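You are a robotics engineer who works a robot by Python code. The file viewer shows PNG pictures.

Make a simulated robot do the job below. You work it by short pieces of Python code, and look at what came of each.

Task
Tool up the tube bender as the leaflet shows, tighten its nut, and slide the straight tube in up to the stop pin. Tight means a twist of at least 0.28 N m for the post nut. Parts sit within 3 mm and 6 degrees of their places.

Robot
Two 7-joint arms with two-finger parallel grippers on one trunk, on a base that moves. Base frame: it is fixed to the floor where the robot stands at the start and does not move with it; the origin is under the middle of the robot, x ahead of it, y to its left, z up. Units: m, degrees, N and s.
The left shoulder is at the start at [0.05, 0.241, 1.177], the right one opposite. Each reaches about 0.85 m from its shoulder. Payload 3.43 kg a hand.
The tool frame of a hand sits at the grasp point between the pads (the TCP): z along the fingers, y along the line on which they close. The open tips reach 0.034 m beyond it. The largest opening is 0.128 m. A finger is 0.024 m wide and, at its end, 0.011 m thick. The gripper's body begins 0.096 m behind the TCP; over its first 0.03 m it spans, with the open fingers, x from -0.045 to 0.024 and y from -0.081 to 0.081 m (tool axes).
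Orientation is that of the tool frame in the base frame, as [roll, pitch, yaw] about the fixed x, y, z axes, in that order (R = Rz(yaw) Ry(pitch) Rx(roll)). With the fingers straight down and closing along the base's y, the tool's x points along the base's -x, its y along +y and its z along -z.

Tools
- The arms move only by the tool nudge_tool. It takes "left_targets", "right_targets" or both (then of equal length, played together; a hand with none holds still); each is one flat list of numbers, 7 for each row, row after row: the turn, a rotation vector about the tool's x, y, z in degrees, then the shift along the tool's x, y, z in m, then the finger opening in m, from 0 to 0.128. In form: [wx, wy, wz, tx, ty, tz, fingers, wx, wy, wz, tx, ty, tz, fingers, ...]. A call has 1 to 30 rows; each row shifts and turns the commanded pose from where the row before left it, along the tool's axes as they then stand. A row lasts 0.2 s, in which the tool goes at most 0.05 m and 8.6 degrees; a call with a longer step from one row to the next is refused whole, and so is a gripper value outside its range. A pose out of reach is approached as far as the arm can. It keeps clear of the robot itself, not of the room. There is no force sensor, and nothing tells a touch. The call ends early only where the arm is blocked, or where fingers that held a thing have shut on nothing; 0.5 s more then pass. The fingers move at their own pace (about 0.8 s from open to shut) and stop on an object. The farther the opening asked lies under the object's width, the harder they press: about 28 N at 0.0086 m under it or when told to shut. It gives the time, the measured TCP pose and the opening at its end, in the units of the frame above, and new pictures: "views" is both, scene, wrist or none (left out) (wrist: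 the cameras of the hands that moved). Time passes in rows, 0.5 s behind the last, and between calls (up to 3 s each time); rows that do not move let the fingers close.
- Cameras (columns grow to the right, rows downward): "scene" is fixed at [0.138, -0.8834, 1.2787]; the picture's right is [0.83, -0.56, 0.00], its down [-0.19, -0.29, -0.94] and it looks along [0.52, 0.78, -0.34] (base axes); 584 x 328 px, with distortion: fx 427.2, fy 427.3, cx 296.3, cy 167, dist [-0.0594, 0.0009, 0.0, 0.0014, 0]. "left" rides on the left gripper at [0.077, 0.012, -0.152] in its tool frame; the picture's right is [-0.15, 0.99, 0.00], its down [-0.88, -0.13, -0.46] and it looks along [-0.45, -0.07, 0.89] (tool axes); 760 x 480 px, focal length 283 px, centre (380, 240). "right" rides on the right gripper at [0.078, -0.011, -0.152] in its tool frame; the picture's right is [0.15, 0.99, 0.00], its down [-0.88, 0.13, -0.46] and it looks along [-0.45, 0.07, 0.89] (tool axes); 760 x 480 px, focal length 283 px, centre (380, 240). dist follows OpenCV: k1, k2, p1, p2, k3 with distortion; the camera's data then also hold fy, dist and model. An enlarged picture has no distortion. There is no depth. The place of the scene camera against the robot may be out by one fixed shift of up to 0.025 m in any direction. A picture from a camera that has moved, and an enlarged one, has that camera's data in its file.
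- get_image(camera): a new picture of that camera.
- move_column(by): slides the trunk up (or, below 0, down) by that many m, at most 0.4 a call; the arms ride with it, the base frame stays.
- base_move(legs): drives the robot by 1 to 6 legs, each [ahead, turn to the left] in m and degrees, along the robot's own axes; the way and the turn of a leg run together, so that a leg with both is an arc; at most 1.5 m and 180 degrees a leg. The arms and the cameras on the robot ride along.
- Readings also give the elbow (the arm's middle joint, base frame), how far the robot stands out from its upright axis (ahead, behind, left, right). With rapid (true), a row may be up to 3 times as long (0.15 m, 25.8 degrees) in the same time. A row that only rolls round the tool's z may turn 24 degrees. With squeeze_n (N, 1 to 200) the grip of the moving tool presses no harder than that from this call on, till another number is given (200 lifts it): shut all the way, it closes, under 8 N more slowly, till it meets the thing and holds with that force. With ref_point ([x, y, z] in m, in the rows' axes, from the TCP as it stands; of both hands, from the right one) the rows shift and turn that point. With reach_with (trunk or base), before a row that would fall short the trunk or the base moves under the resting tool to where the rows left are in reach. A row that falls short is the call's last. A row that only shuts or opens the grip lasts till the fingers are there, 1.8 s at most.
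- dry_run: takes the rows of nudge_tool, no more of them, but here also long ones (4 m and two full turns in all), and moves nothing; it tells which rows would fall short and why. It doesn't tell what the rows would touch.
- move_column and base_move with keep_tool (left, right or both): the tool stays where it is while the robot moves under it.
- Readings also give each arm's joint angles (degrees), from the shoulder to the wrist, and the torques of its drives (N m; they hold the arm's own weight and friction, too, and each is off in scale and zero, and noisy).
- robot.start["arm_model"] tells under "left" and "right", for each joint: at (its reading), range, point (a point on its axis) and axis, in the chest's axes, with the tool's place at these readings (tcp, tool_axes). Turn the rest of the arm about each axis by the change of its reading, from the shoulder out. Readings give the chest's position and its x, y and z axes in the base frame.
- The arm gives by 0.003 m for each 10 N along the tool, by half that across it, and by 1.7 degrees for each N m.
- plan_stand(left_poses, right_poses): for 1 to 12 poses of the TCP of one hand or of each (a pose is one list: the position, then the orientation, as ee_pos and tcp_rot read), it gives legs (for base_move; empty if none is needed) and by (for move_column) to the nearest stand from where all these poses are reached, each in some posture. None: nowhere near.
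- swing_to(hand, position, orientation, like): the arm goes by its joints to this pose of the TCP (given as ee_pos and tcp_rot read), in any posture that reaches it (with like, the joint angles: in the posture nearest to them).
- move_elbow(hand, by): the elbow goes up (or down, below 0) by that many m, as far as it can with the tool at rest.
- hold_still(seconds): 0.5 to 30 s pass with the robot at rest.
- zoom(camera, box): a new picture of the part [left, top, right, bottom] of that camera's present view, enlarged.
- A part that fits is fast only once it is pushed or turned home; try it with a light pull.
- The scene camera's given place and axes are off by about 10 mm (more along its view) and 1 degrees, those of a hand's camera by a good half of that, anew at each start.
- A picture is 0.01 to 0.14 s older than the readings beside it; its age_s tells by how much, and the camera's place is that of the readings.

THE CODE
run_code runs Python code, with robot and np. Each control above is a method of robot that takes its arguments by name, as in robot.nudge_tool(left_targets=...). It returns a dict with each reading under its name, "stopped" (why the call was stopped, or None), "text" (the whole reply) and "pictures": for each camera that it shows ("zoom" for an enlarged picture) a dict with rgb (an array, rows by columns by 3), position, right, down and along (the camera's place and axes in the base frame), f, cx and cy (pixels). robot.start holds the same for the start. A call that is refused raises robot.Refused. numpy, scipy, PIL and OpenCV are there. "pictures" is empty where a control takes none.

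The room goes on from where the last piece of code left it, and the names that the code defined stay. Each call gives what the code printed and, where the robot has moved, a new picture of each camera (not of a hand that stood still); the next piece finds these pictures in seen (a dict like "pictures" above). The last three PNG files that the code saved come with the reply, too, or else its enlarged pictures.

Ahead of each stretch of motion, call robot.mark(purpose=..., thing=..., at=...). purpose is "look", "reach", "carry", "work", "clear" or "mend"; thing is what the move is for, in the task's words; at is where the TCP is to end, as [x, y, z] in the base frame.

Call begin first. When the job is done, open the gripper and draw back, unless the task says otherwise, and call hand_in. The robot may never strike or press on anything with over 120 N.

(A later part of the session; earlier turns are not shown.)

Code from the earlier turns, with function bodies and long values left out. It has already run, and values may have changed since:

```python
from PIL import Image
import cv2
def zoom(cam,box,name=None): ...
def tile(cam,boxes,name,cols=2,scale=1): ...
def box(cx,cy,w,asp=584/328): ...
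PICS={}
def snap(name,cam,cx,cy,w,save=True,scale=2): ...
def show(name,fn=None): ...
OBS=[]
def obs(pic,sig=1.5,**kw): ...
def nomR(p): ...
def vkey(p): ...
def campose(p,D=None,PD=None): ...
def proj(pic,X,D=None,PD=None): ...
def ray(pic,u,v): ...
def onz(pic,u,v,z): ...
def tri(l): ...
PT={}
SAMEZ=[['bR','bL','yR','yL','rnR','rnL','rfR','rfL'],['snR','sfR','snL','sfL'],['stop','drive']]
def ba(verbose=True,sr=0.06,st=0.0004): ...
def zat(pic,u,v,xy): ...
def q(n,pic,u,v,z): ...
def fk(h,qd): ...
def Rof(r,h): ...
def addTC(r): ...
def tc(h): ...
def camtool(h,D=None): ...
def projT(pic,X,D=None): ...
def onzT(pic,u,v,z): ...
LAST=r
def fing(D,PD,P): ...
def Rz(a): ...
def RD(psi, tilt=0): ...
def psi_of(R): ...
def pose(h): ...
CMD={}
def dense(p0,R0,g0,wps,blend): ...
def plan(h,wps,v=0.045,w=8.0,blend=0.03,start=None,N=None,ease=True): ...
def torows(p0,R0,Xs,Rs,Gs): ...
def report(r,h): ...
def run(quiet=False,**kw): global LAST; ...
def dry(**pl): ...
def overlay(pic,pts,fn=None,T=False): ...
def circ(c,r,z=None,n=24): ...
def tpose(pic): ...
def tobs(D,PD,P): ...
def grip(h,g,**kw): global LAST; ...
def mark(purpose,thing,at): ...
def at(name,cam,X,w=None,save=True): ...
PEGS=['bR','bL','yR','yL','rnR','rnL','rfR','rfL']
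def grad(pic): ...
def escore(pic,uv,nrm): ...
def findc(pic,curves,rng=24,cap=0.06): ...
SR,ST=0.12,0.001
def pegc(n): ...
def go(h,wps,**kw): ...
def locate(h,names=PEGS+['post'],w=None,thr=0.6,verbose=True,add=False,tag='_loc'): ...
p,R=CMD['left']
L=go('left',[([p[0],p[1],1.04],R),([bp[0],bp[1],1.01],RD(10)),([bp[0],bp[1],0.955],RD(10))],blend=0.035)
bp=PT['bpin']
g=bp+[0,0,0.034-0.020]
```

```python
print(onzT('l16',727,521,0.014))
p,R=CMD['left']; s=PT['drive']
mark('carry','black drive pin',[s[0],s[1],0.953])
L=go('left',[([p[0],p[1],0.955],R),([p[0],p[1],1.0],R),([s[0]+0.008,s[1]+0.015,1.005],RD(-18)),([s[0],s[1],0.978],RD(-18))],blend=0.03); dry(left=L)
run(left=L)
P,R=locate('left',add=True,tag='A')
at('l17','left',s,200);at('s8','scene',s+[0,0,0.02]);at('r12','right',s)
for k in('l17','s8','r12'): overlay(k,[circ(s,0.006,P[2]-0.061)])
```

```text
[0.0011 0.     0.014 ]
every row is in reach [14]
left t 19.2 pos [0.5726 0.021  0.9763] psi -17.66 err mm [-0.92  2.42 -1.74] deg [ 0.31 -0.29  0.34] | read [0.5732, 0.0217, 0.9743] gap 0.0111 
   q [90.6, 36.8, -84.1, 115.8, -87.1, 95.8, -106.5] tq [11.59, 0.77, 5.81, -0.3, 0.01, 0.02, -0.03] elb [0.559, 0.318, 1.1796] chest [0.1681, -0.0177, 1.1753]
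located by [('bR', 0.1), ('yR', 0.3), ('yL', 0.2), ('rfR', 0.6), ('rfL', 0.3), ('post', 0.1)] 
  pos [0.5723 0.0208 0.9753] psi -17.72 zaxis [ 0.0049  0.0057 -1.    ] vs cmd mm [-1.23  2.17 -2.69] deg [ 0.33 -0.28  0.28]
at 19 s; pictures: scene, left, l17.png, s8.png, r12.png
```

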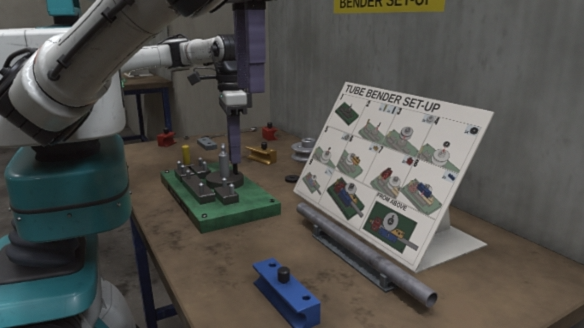

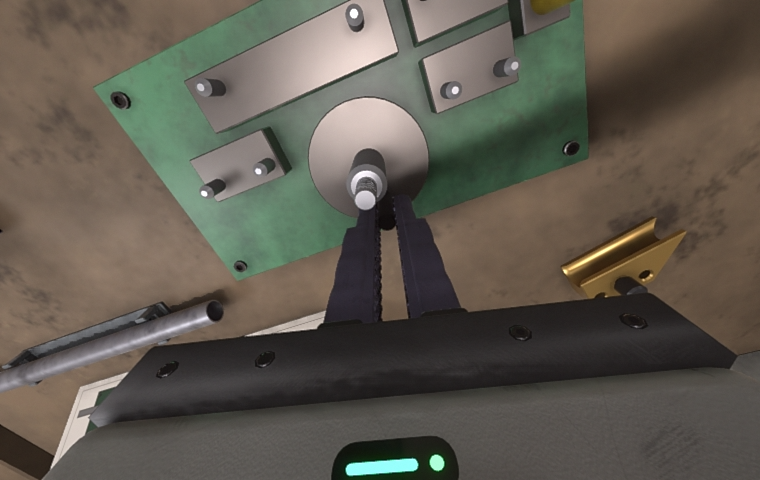

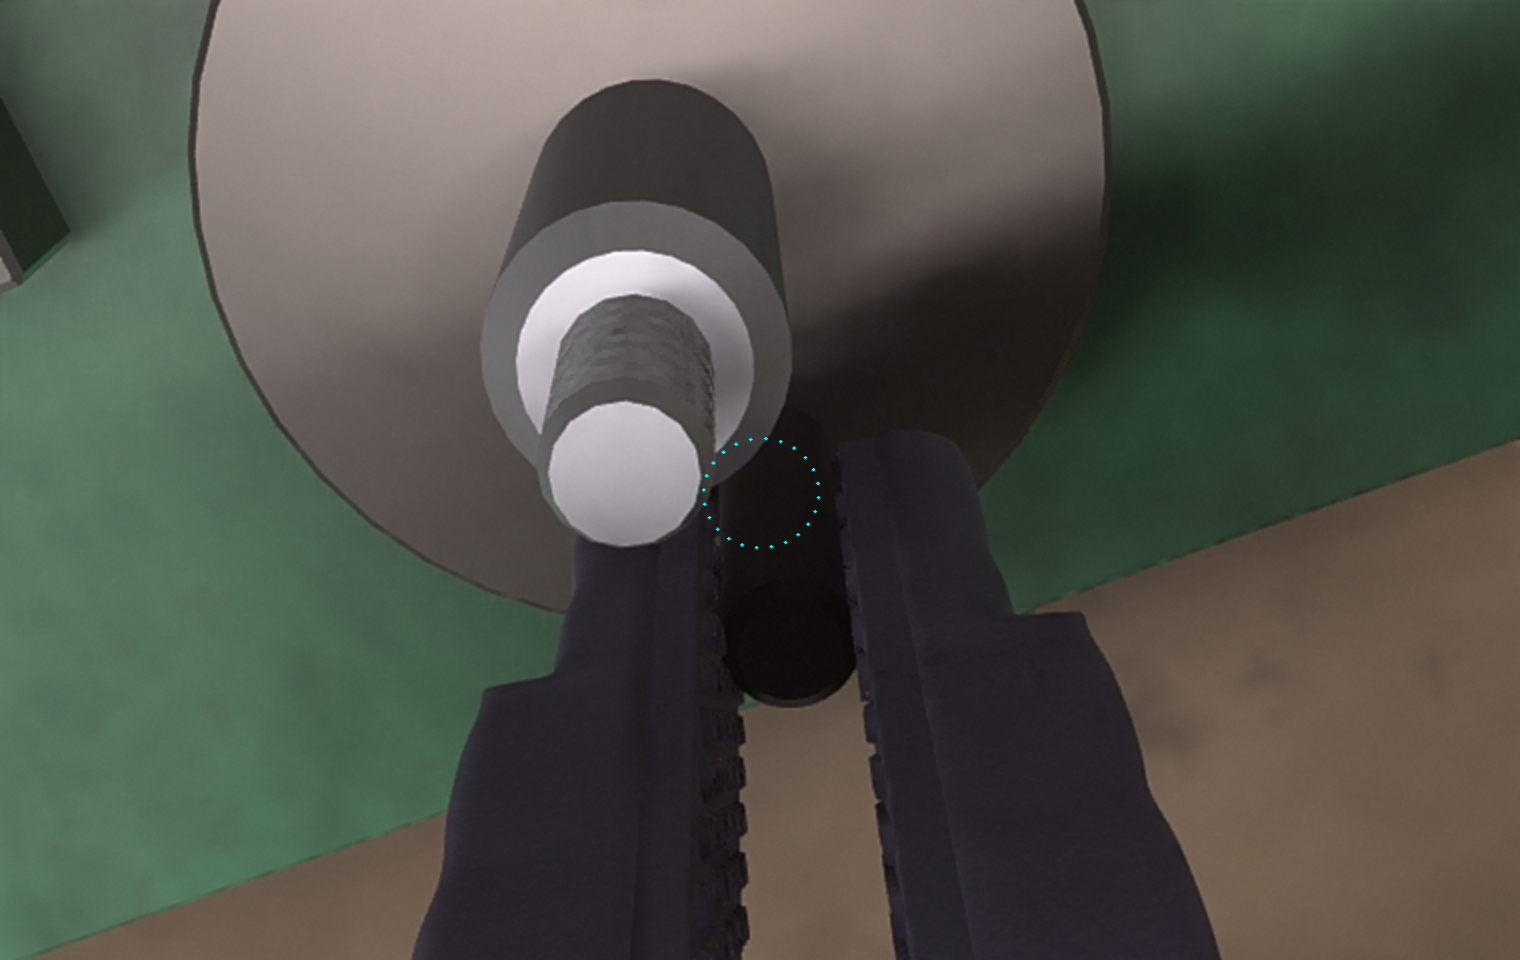

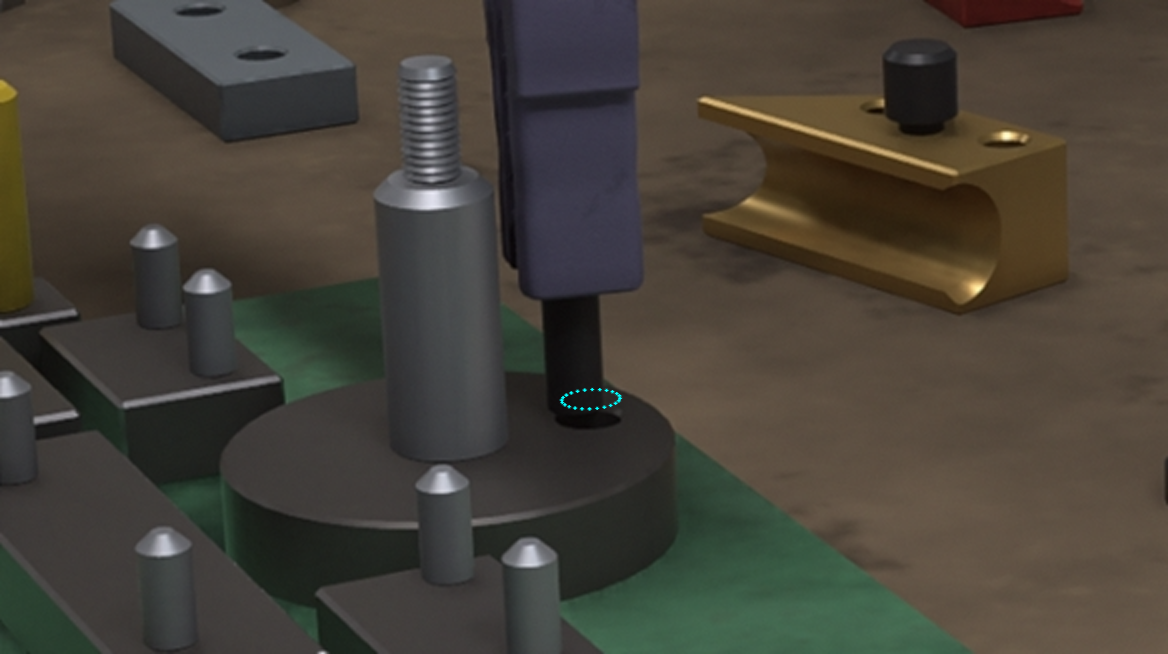

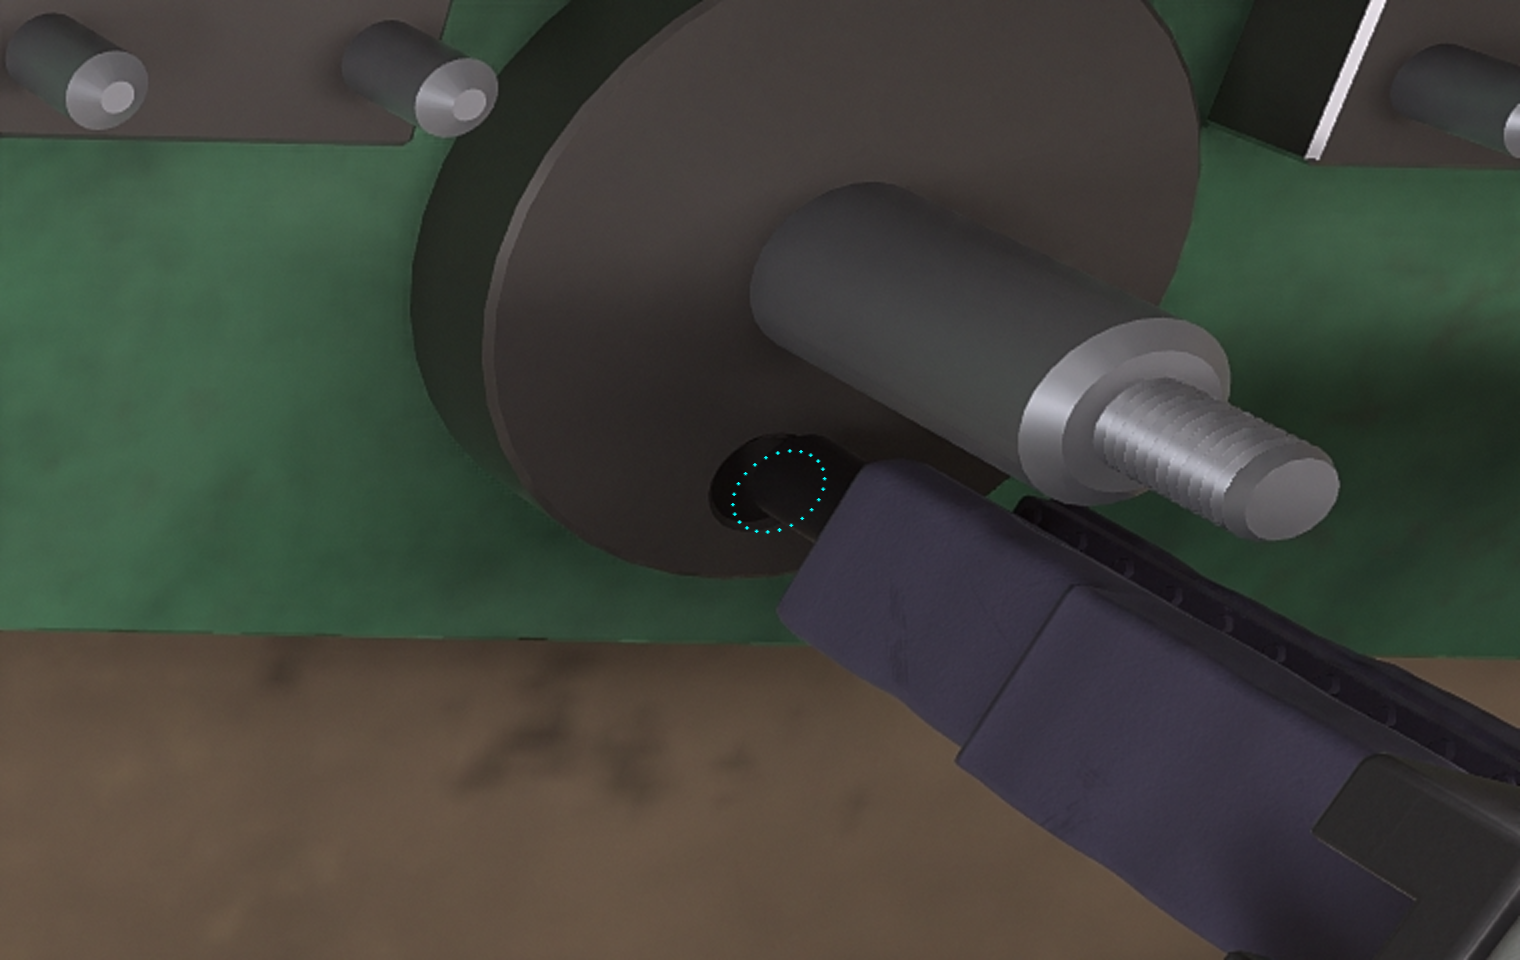

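```python
obs('r12',1.5,yR=(117,97),yL=(469,105),post=(1291,500))
obs('s8',1.5,post=(427,64),yR=(530,541),yL=(442,468),bR=(163,531),rfR=(208,271),rfL=(154,228),ky=(920,49),ya=(1004,137))
ba(['drive','post']+PEGS,sr=SR,st=ST)
for o in OBS:
    if o[1]=='drive': print(o,proj(o[0],PT['drive'])-o[2:4])
s=PT['drive']; print(np.linalg.norm((s-PT['post'])[:2]))
P,R=tpose('l17'); b=P+R@np.array([0.0011,0,0.061]); print(P,b,s-b)
def overlay(pic,pts,fn=None,T=False,gam=1.0):
    p=PICS[pic]; s=p['scale']; im=cv2.resize((255*(p['rgb']/255.)**gam).astype(np.uint8),None,fx=s,fy=s,interpolation=cv2.INTER_CUBIC)
    for i,X in enumerate(pts):
        X=np.atleast_2d(X); uv=(projT if T else proj)(pic,X)
        for u in uv:
            if abs(u).max()<1e4: cv2.circle(im,(int(u[0]*16-8),int(u[1]*16-8)),(48 if len(X)==1 else 18),[(0,255,255),(255,60,255),(255,255,0)][i%3],-1,cv2.LINE_AA,4)
    Image.fromarray(im).save(fn or pic+'.png'); return im
for k in('s8','r12'): overlay(k,[circ(s,0.007),circ(b,0.006)],gam=0.5)
```

```text
scene [1.15 1.03 0.5 ] [-10.3  10.   -0.1] sd [0.04 0.06 0.06] [1.2 1.  1.8]
left [-0.14  0.51 -0.29] [-6.8  3.   2.4] sd [0.1  0.08 0.06] [0.3 0.4 0.6]
right [-0.19 -0.07  0.2 ] [-2.3 -0.2  7.6] sd [0.1  0.08 0.06] [0.3 0.4 0.7]
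bL [0.4619 0.0535 0.9324] [0.5 0.4 0.7]
bR [ 0.4534 -0.0462  0.9324] [0.5 0.4 0.7]
drive [0.5735 0.0187 0.9102] [0.6 0.5 0.8]
post [0.5424 0.0214 0.9913] [0.5 0.4 0.7]
rfL [0.5245 0.1274 0.9324] [0.5 0.4 0.7]
rfR [0.5214 0.0915 0.9324] [0.5 0.4 0.7]
rnL [0.4686 0.1322 0.9324] [0.5 0.4 0.7]
rnR [0.4655 0.0963 0.9324] [0.5 0.4 0.7]
yL [ 0.5096 -0.046   0.9324] [0.5 0.4 0.7]
yR [ 0.5058 -0.0898  0.9324] [0.5 0.4 0.7]
cost 44.54394011037468 512 max view dev 0.13676893106677646 0.002051545898836944
('s0', 'drive', 737, 270, 1.5) [0.3196 0.1865]
('r2', 'drive', 694.5, 748.5, 1.5) [0.8745 0.2134]
('r8', 'drive', 676.5, 739.5, 1.5) [-1.3702 -0.9566]
('l11', 'drive', 975, 725, 1.5) [ 0.4247 -0.0692]
0.031192612931342924
[0.5723 0.0209 0.9755] [0.5715 0.0215 0.9145] [ 0.002  -0.0029 -0.0043]
at 19 s; pictures: s8.png, r12.png
```

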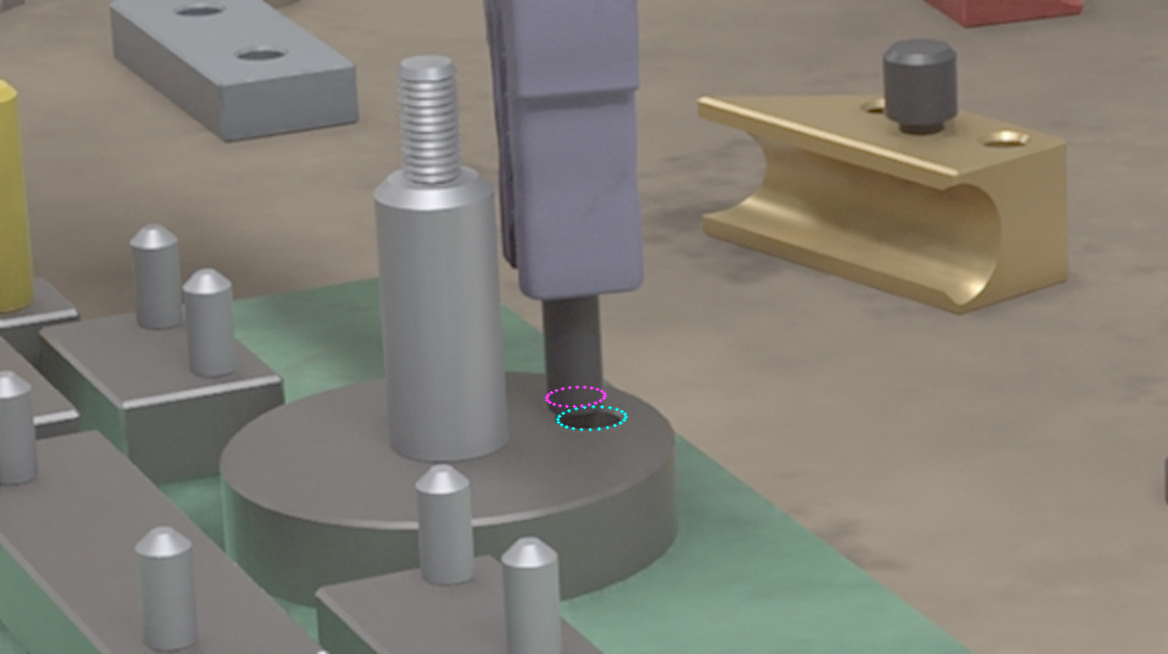

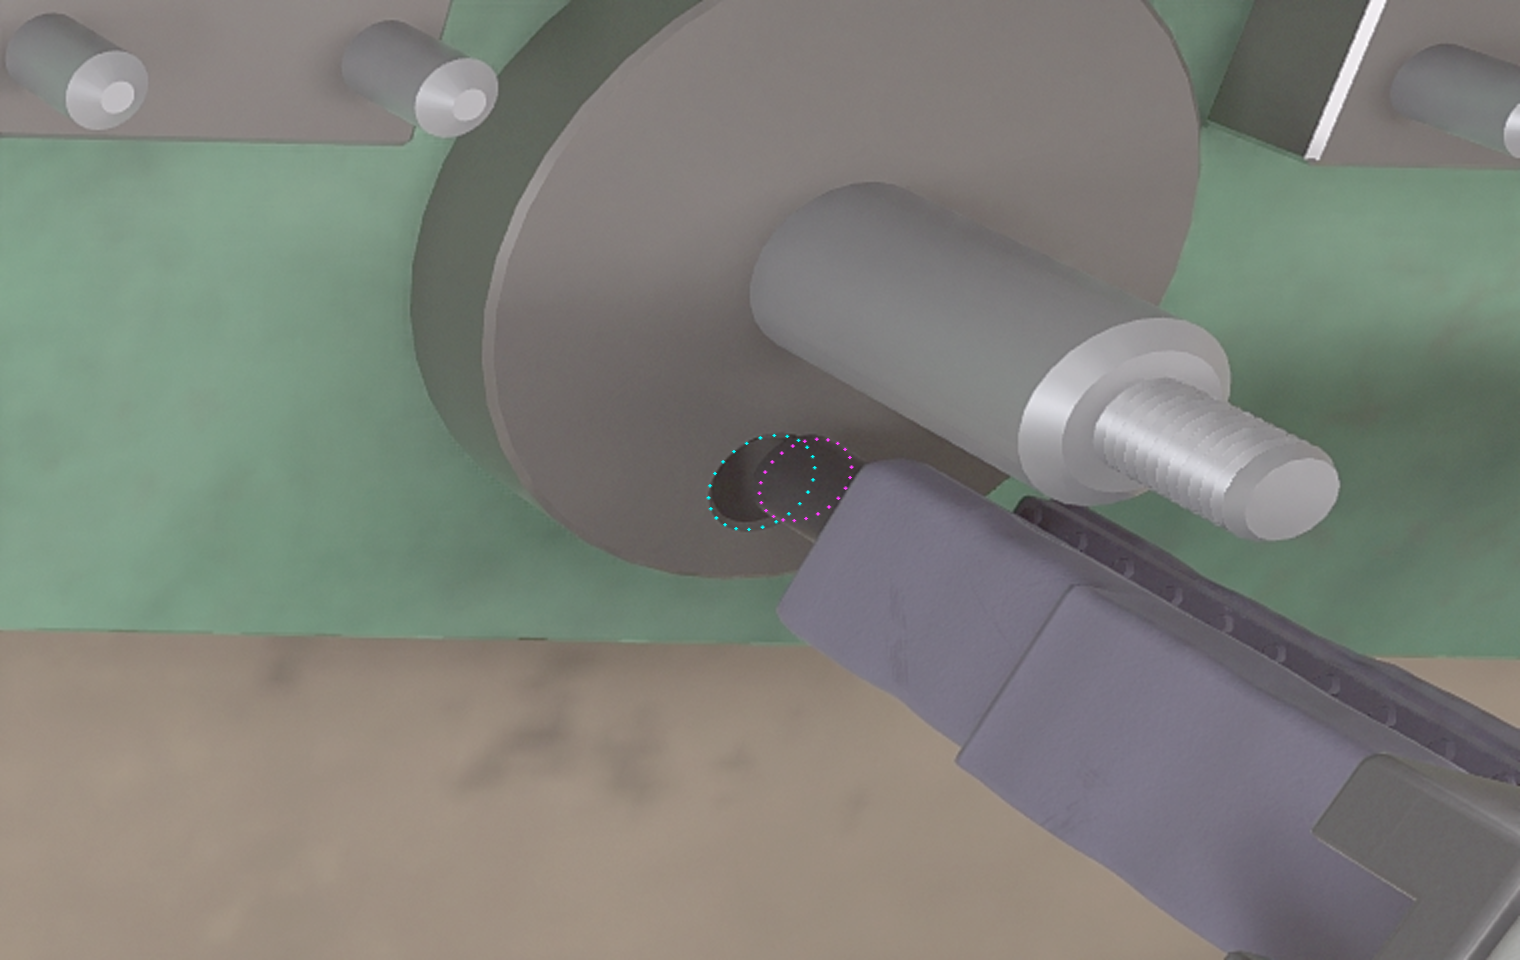

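```python
CMD['left']=(P,R); Rn=RD(-18); t=s-Rn@np.array([0.0011,0,0]); 
L=go('left',[([t[0],t[1],P[2]],Rn),([t[0],t[1],P[2]-0.0225],Rn)],v=0.006,blend=0.0005)
run(left=L)
P,R=locate('left')
at('s9','scene',s+[0,0,0.02])
```

```text
left t 20.7 pos [0.5753 0.0175 0.9539] psi -18.15 err mm [ 0.74 -0.84  0.9 ] deg [ 0.15  0.16 -0.15] | read [0.5756, 0.018, 0.9546] gap 0.0111 
   q [88.3, 36.5, -85.5, 115.0, -89.7, 93.9, -107.6] tq [11.57, -1.08, 5.61, -0.64, -0.53, -0.74, 0.04] elb [0.5575, 0.317, 1.1705] chest [0.1679, -0.0174, 1.1754]
located by [('bR', 0.3), ('yR', 0.5), ('yL', 0.2), ('rfR', 0.3), ('rfL', 0.1), ('post', 0.5)] 
  pos [0.5747 0.0179 0.9545] psi -18.16 zaxis [-0.0021  0.0023 -1.    ] vs cmd mm [ 0.16 -0.42  1.5 ] deg [ 0.13  0.12 -0.16]
at 21 s; pictures: scene, left, s9.png
```

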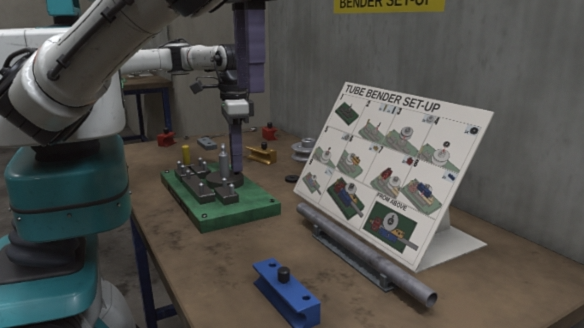

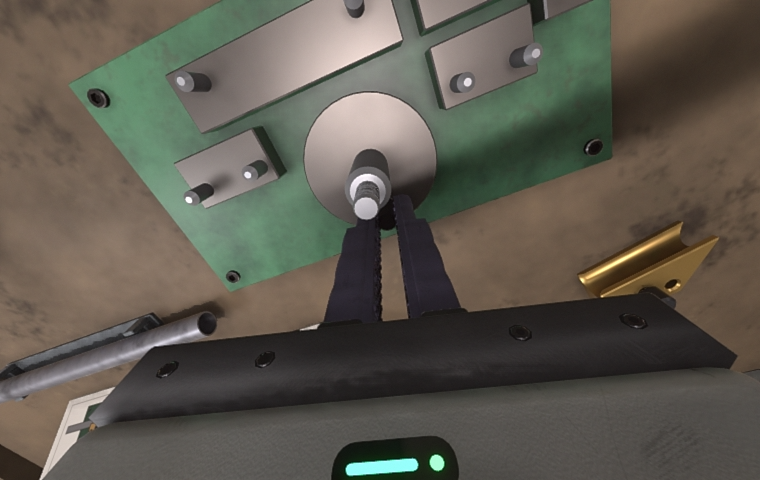

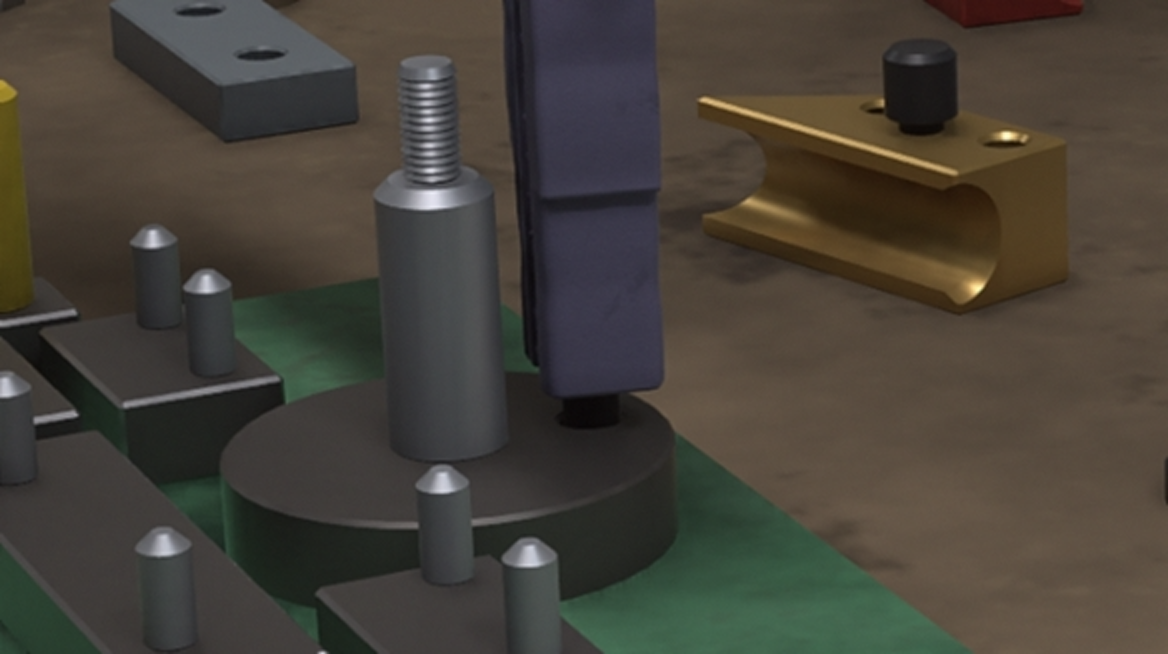

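```python
mark('clear','black drive pin',[P[0],P[1],1.0]); grip('left',0.026)
CMD['left']=locate('left'); p,R=CMD['left']; f=PT['ftop']
Rf=RD(-2,8); gF=np.array([f[0],f[1],0.911])-Rf@np.array([0,0,0.0265])
mark('reach','former',gF)
L=go('left',[([p[0],p[1],0.98],R,0.026),([p[0]+0.01,p[1],1.015],R,0.03),([gF[0],gF[1],1.005],Rf,0.066),(gF+[0,0,0.030],Rf,0.066)],blend=0.03); dry(left=L)
run(left=L)
at('l18','left',f,300);at('s10','scene',s+[0,0,0.02]);at('r13','right',s)
```

```text
left t 21.5 pos [0.5753 0.0163 0.9534] psi -18.16 err mm [ 0.76 -2.07  0.35] deg [ 0.15  0.04 -0.16] | read [0.5735, 0.0166, 0.9534] gap 0.0256 
   q [88.2, 36.2, -85.6, 114.8, -89.8, 93.8, -107.6] tq [12.32, 0.81, 5.77, -0.12, 0.11, 0.07, -0.04] elb [0.5559, 0.3167, 1.1662] chest [0.1681, -0.0177, 1.1753]
located by [('bR', 0.4), ('yR', 0.4), ('yL', 0.3), ('rfR', 0.3), ('rfL', 0.1), ('post', 0.3)] 
  pos [0.5753 0.0164 0.9535] psi -18.15 zaxis [-0.0005  0.0029 -1.    ] vs cmd mm [ 0.71 -1.93  0.5 ] deg [ 0.17  0.03 -0.15]
every row is in reach [11]
left t 24.3 pos [0.8829 0.1458 0.9666] psi -2.02 err mm [-1.74 -0.05 -0.65] deg [-0.22 -0.16 -0.02] | read [0.8831, 0.1474, 0.9676] gap 0.067 
   q [90.4, 26.4, -84.8, 40.9, -96.9, 86.3, -155.6] tq [17.33, 0.89, 4.01, 0.29, -0.02, -0.09, 0.05] elb [0.5758, 0.2652, 1.1798] chest [0.168, -0.0179, 1.1782]
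at 24 s; pictures: scene, left, l18.png, s10.png, r13.png
```

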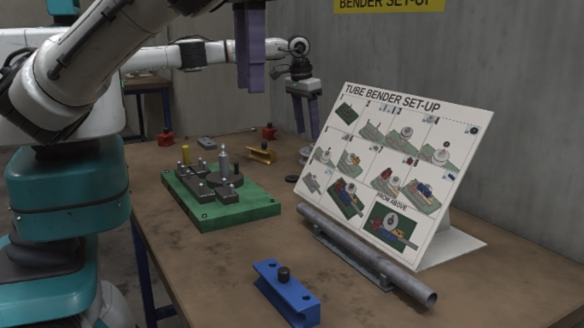

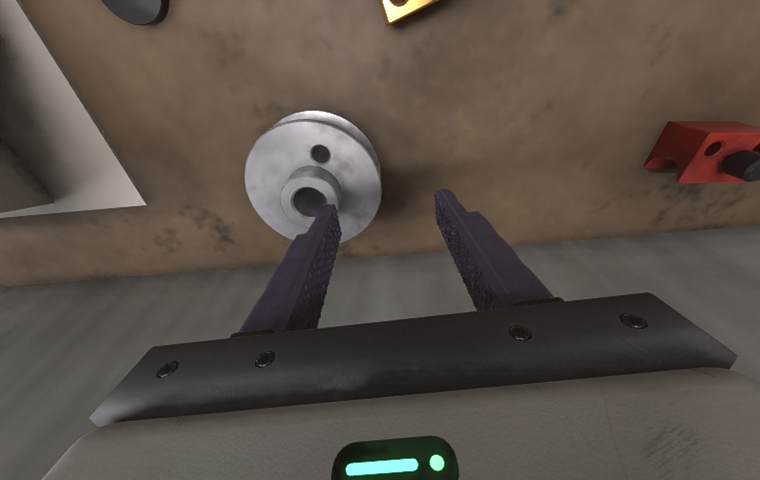

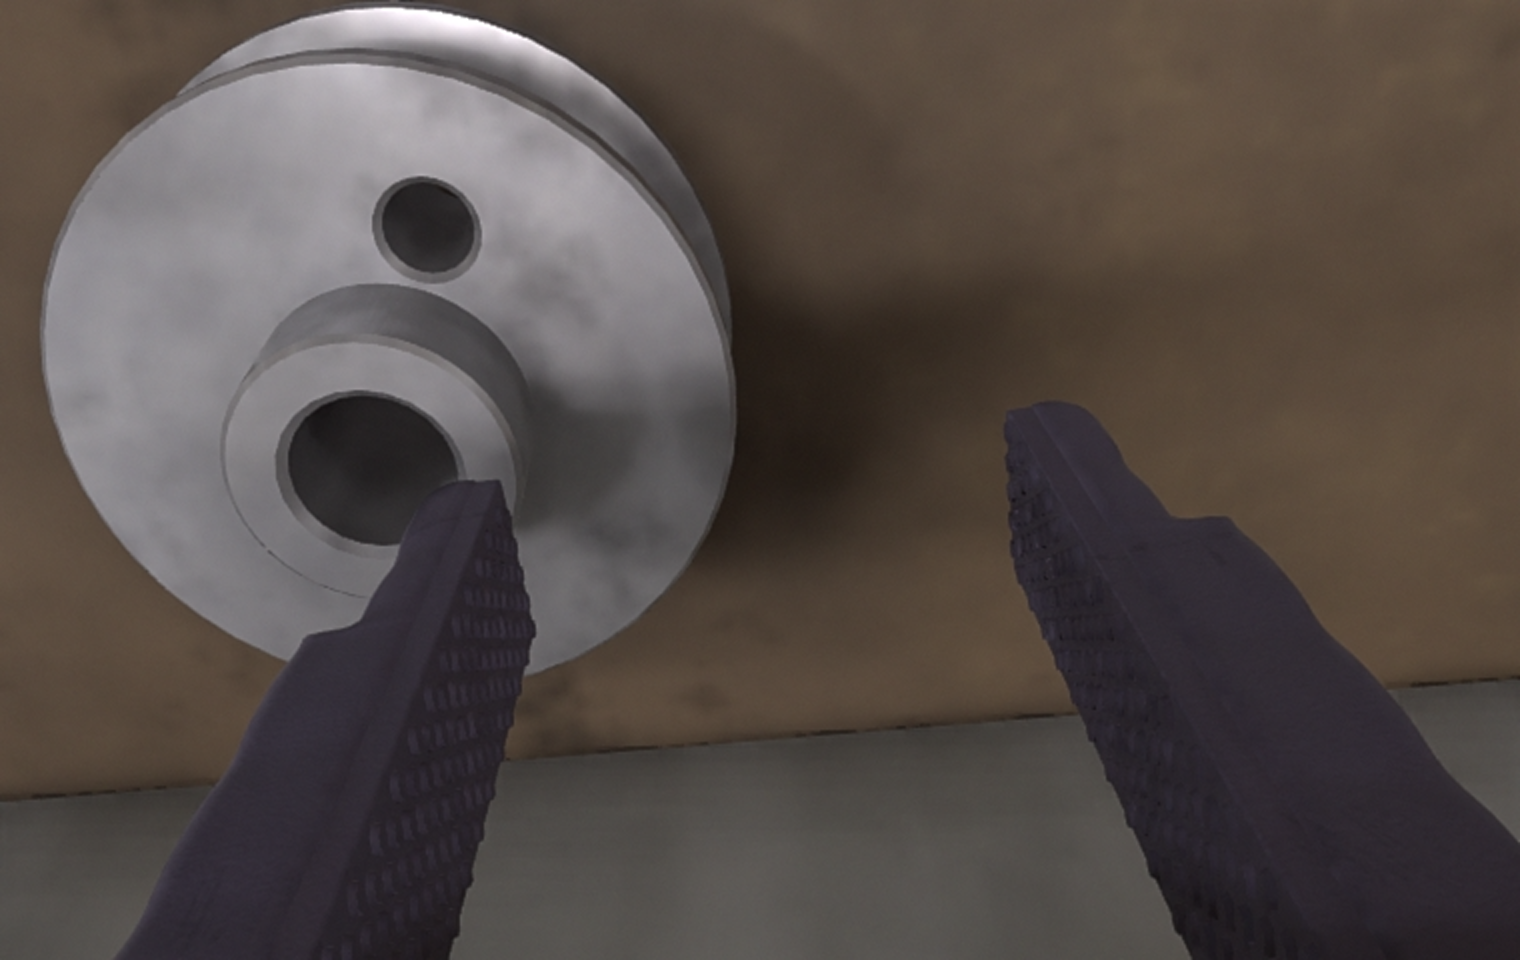

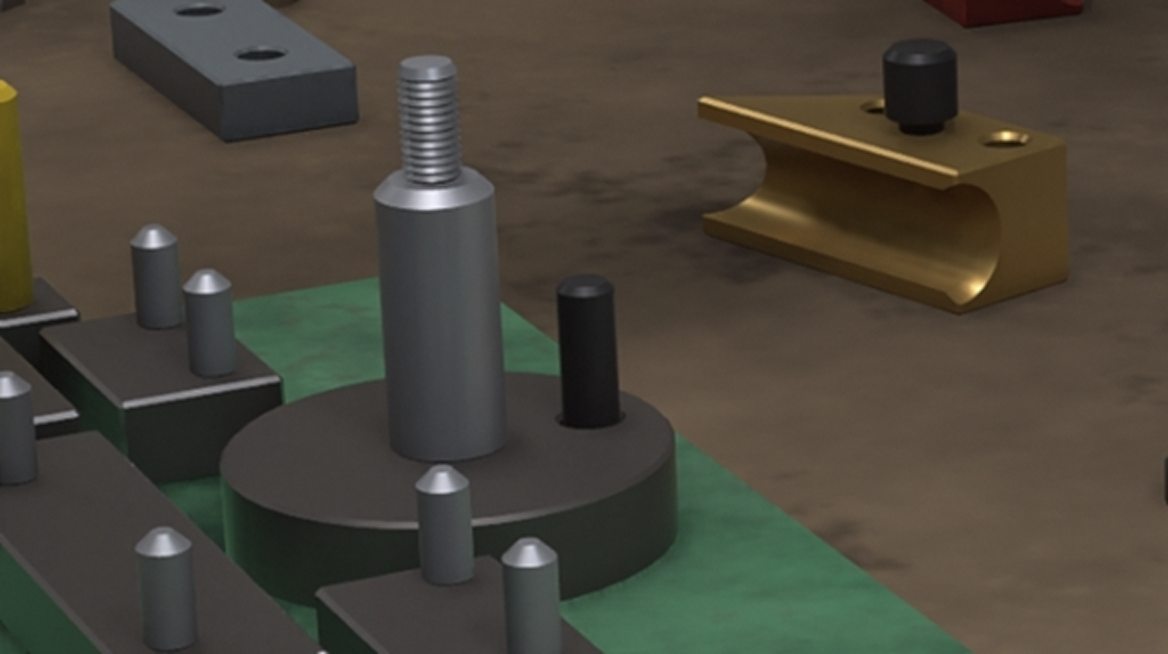

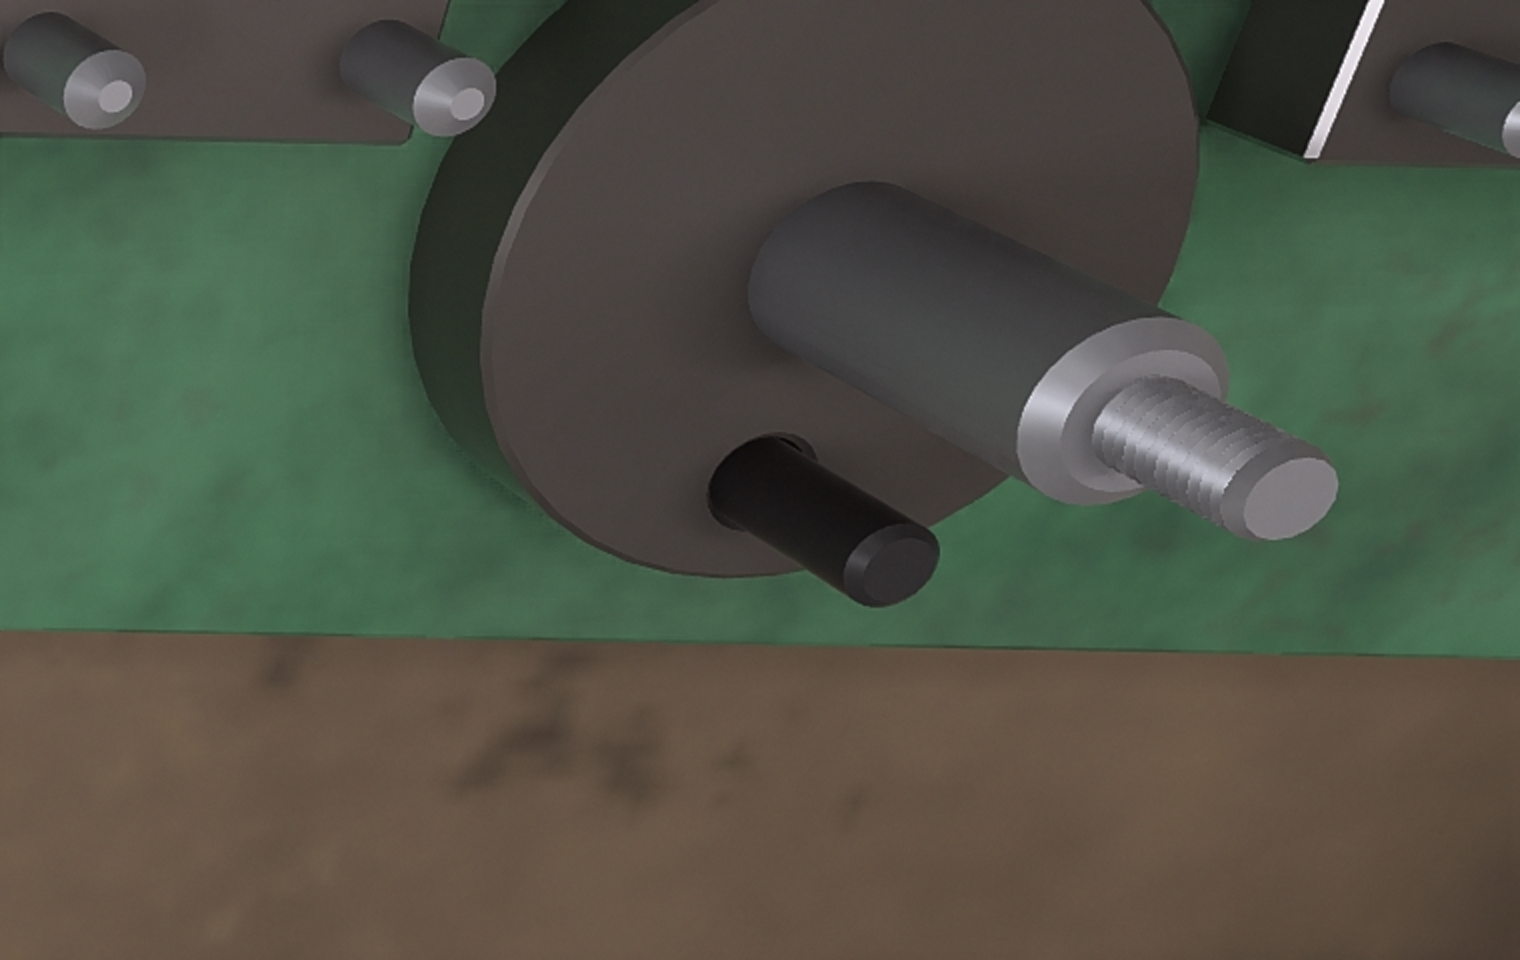

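```python
print(zat('s10',585,281,s), onz('l18',371,472,0.9186), onz('l18',427,229,0.8986))
snap('r14','right',625,315,220);snap('s11','scene',245,150,180);snap('l19','left',380,240,760)
pts=[PT[k] for k in PT]
for k in('r14','s11','l19'): overlay(k,pts)
print(L['X']); print(LAST['text'])
```

```text
[0.5735 0.0187 0.9402] [0.8766 0.0902 0.9186] [0.8495 0.1037 0.8986]
[[0.5757 0.0164 0.9749]
 [0.5928 0.0201 1.0113]
 [0.6321 0.0367 1.0134]
 [0.6714 0.0537 1.0121]
 [0.7108 0.0707 1.0108]
 [0.7501 0.0877 1.0095]
 [0.7895 0.1047 1.0082]
 [0.8288 0.1217 1.0069]
 [0.8681 0.1387 1.0046]
 [0.8846 0.1459 0.9823]
 [0.8846 0.1459 0.9672]]
time_s: 24.3
left_ee_pos: [0.8831, 0.1474, 0.9676]
left_tcp_rot: [-179.7, 8.1, 177.9]
left_finger_gap: 0.067
left_joint angles: [90.4, 26.4, -84.8, 40.9, -96.9, 86.3, -155.6]
left_joint torques: [17.33, 0.89, 4.01, 0.29, -0.02, -0.09, 0.05]
left_elbow: [0.5758, 0.2652, 1.1798]
right_ee_pos: [0.4499, -0.2912, 1.1986]
right_tcp_rot: [179.9, 0.1, 168.2]
right_finger_gap: 0.0451
right_joint angles: [132.2, 48.7, -89.8, 109.5, -51.6, 109.2, -112.7]
right_joint torques: [7.84, -1.67, 5.16, -4.25, 0.02, 0.1, -0.01]
right_elbow: [0.2768, -0.5126, 1.3253]
left joints allow a turn about the tool's z of: [10.0, -330.0]
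trunk travel left (down, up): [-0.348, 0.053]
robot x, y, heading: [0.1713, -0.02, -12.3]
stands out: [0.697, 0.28, 0.418, 0.521]
chest position: [0.168, -0.0179, 1.1782]
chest axes: [[0.9777, -0.2099, 0.0], [0.2099, 0.9777, 0.0001], [0.0, -0.0001, 1.0]]
at 24 s; pictures: r14.png, s11.png, l19.png
```

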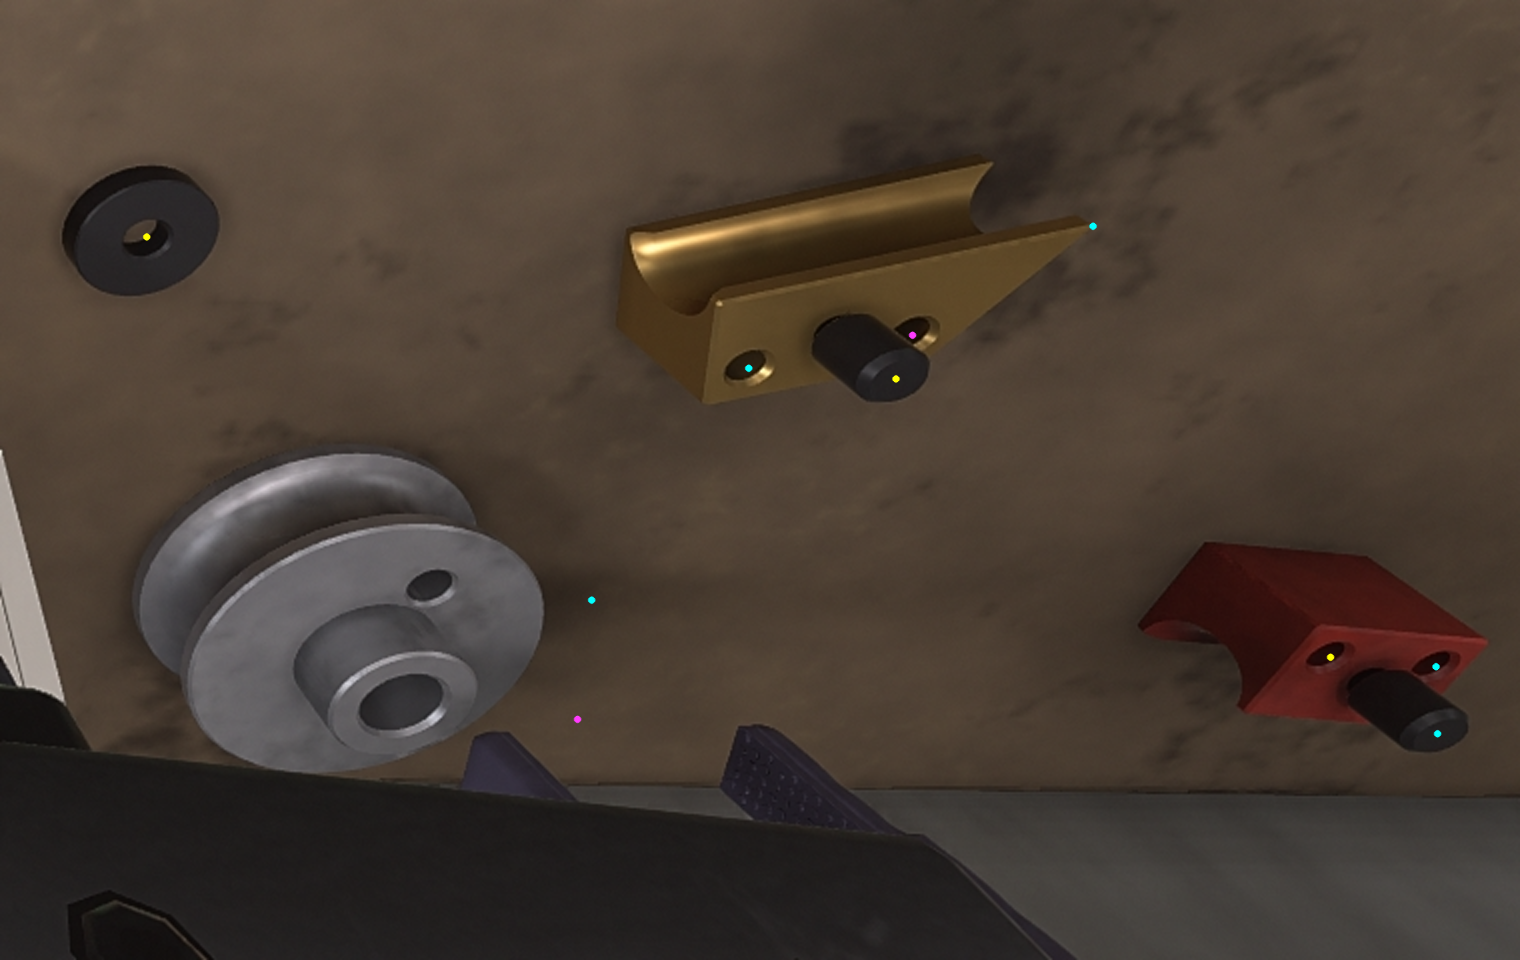

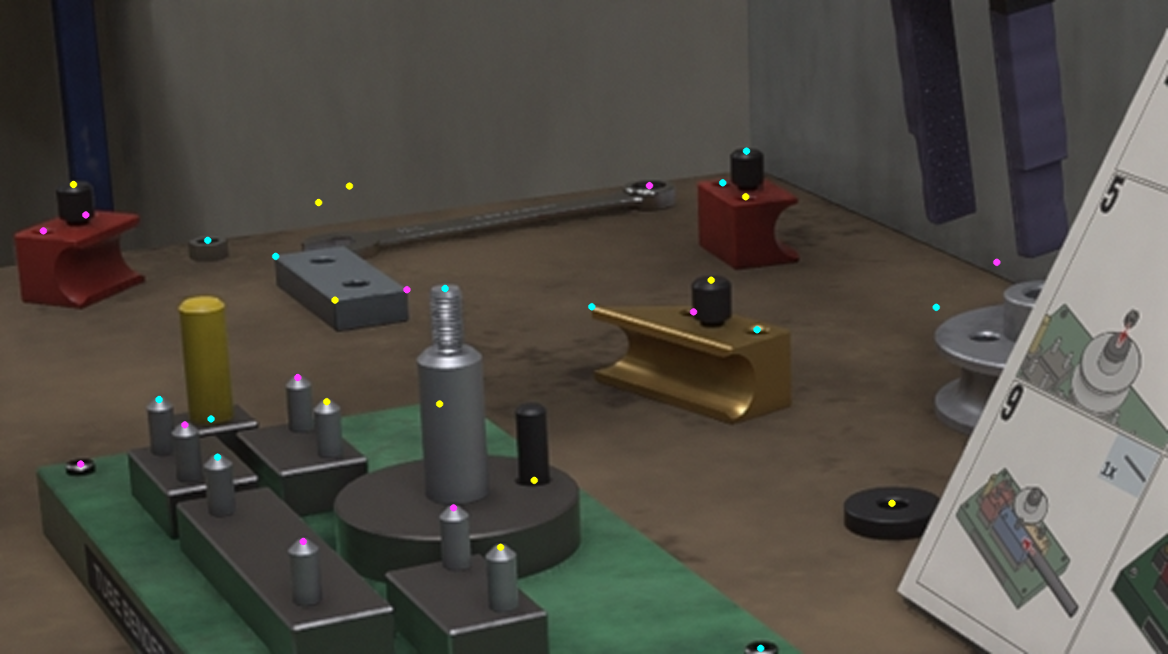

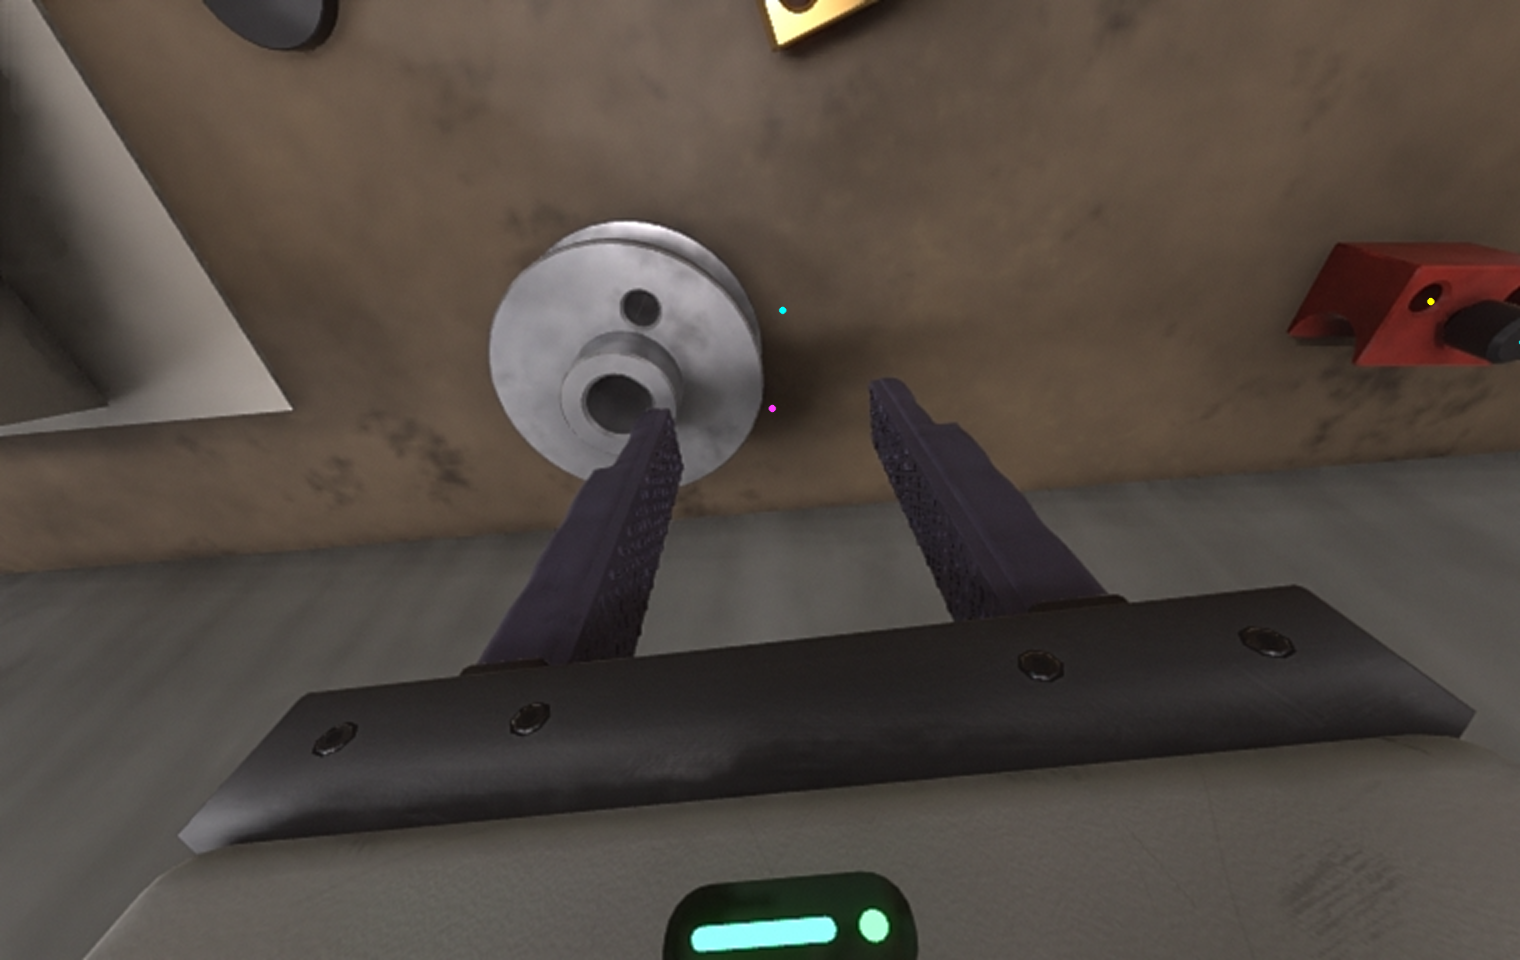

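```python
obs('l18',2,ftop2=(371,472),fhole2=(427,229))
obs('r14',2,ftop2=(403,703),fhole2=(432,587),wash=(147,237),ya=(749,368),ky=(896,377),r2a=(1328,657),r2b=(1436,665),k2=(1438,731))
obs('r13',1.5,yR=(115,96),yL=(467,104),post=(1290,499))
obs('l19',1.5,r2a=(1429,298)); obs('s11',1.5,fhole2=(985,337))
SAMEZ+= [['ftop','ftop2'],['fhole','fhole2']]
ba(['ftop2','fhole2'],sr=SR,st=ST)
CMD['left']=tpose('l18'); f=PT['ftop2']
Rf=RD(-8,8); gF=np.array([f[0],f[1],0.911])-Rf@np.array([0,0,0.0265])
mark('reach','former',gF)
L=go('left',[(gF+[0,0,0.026],Rf,0.066)],v=0.03); dry(left=L); run(left=L)
at('l20','left',f,300); overlay('l20',[circ(f,0.0135),circ(PT['fhole2'],0.0075)])
```

```text
scene [1.15 1.02 0.5 ] [-10.2  10.1   0.4] sd [0.04 0.05 0.06] [1.1 0.9 1.6]
left [-0.12  0.51 -0.29] [-6.8  3.1  2.5] sd [0.1  0.07 0.06] [0.3 0.4 0.6]
right [-0.18 -0.06  0.2 ] [-2.4 -0.1  7.7] sd [0.09 0.08 0.06] [0.3 0.3 0.7]
fhole2 [0.8503 0.1039 0.8986] [0.8 0.7 0.8]
ftop2 [0.8775 0.0902 0.9185] [0.8 0.7 0.8]
cost 46.63525263421521 558 max view dev 0.1403624163115098 0.002065525572107014
every row is in reach [2]
left t 25.3 pos [0.875  0.0894 0.9632] psi -8.03 err mm [ 1.19 -1.35 -0.  ] deg [-0.07  0.33 -0.03] | read [0.8742, 0.0915, 0.9636] gap 0.067 
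   q [90.3, 20.7, -85.0, 40.0, -96.8, 86.4, -156.8] tq [17.8, 0.61, 4.19, 0.37, 0.07, -0.12, 0.0] elb [0.5773, 0.2315, 1.1805] chest [0.168, -0.0177, 1.1782]
at 25 s; pictures: scene, left, l20.png
```

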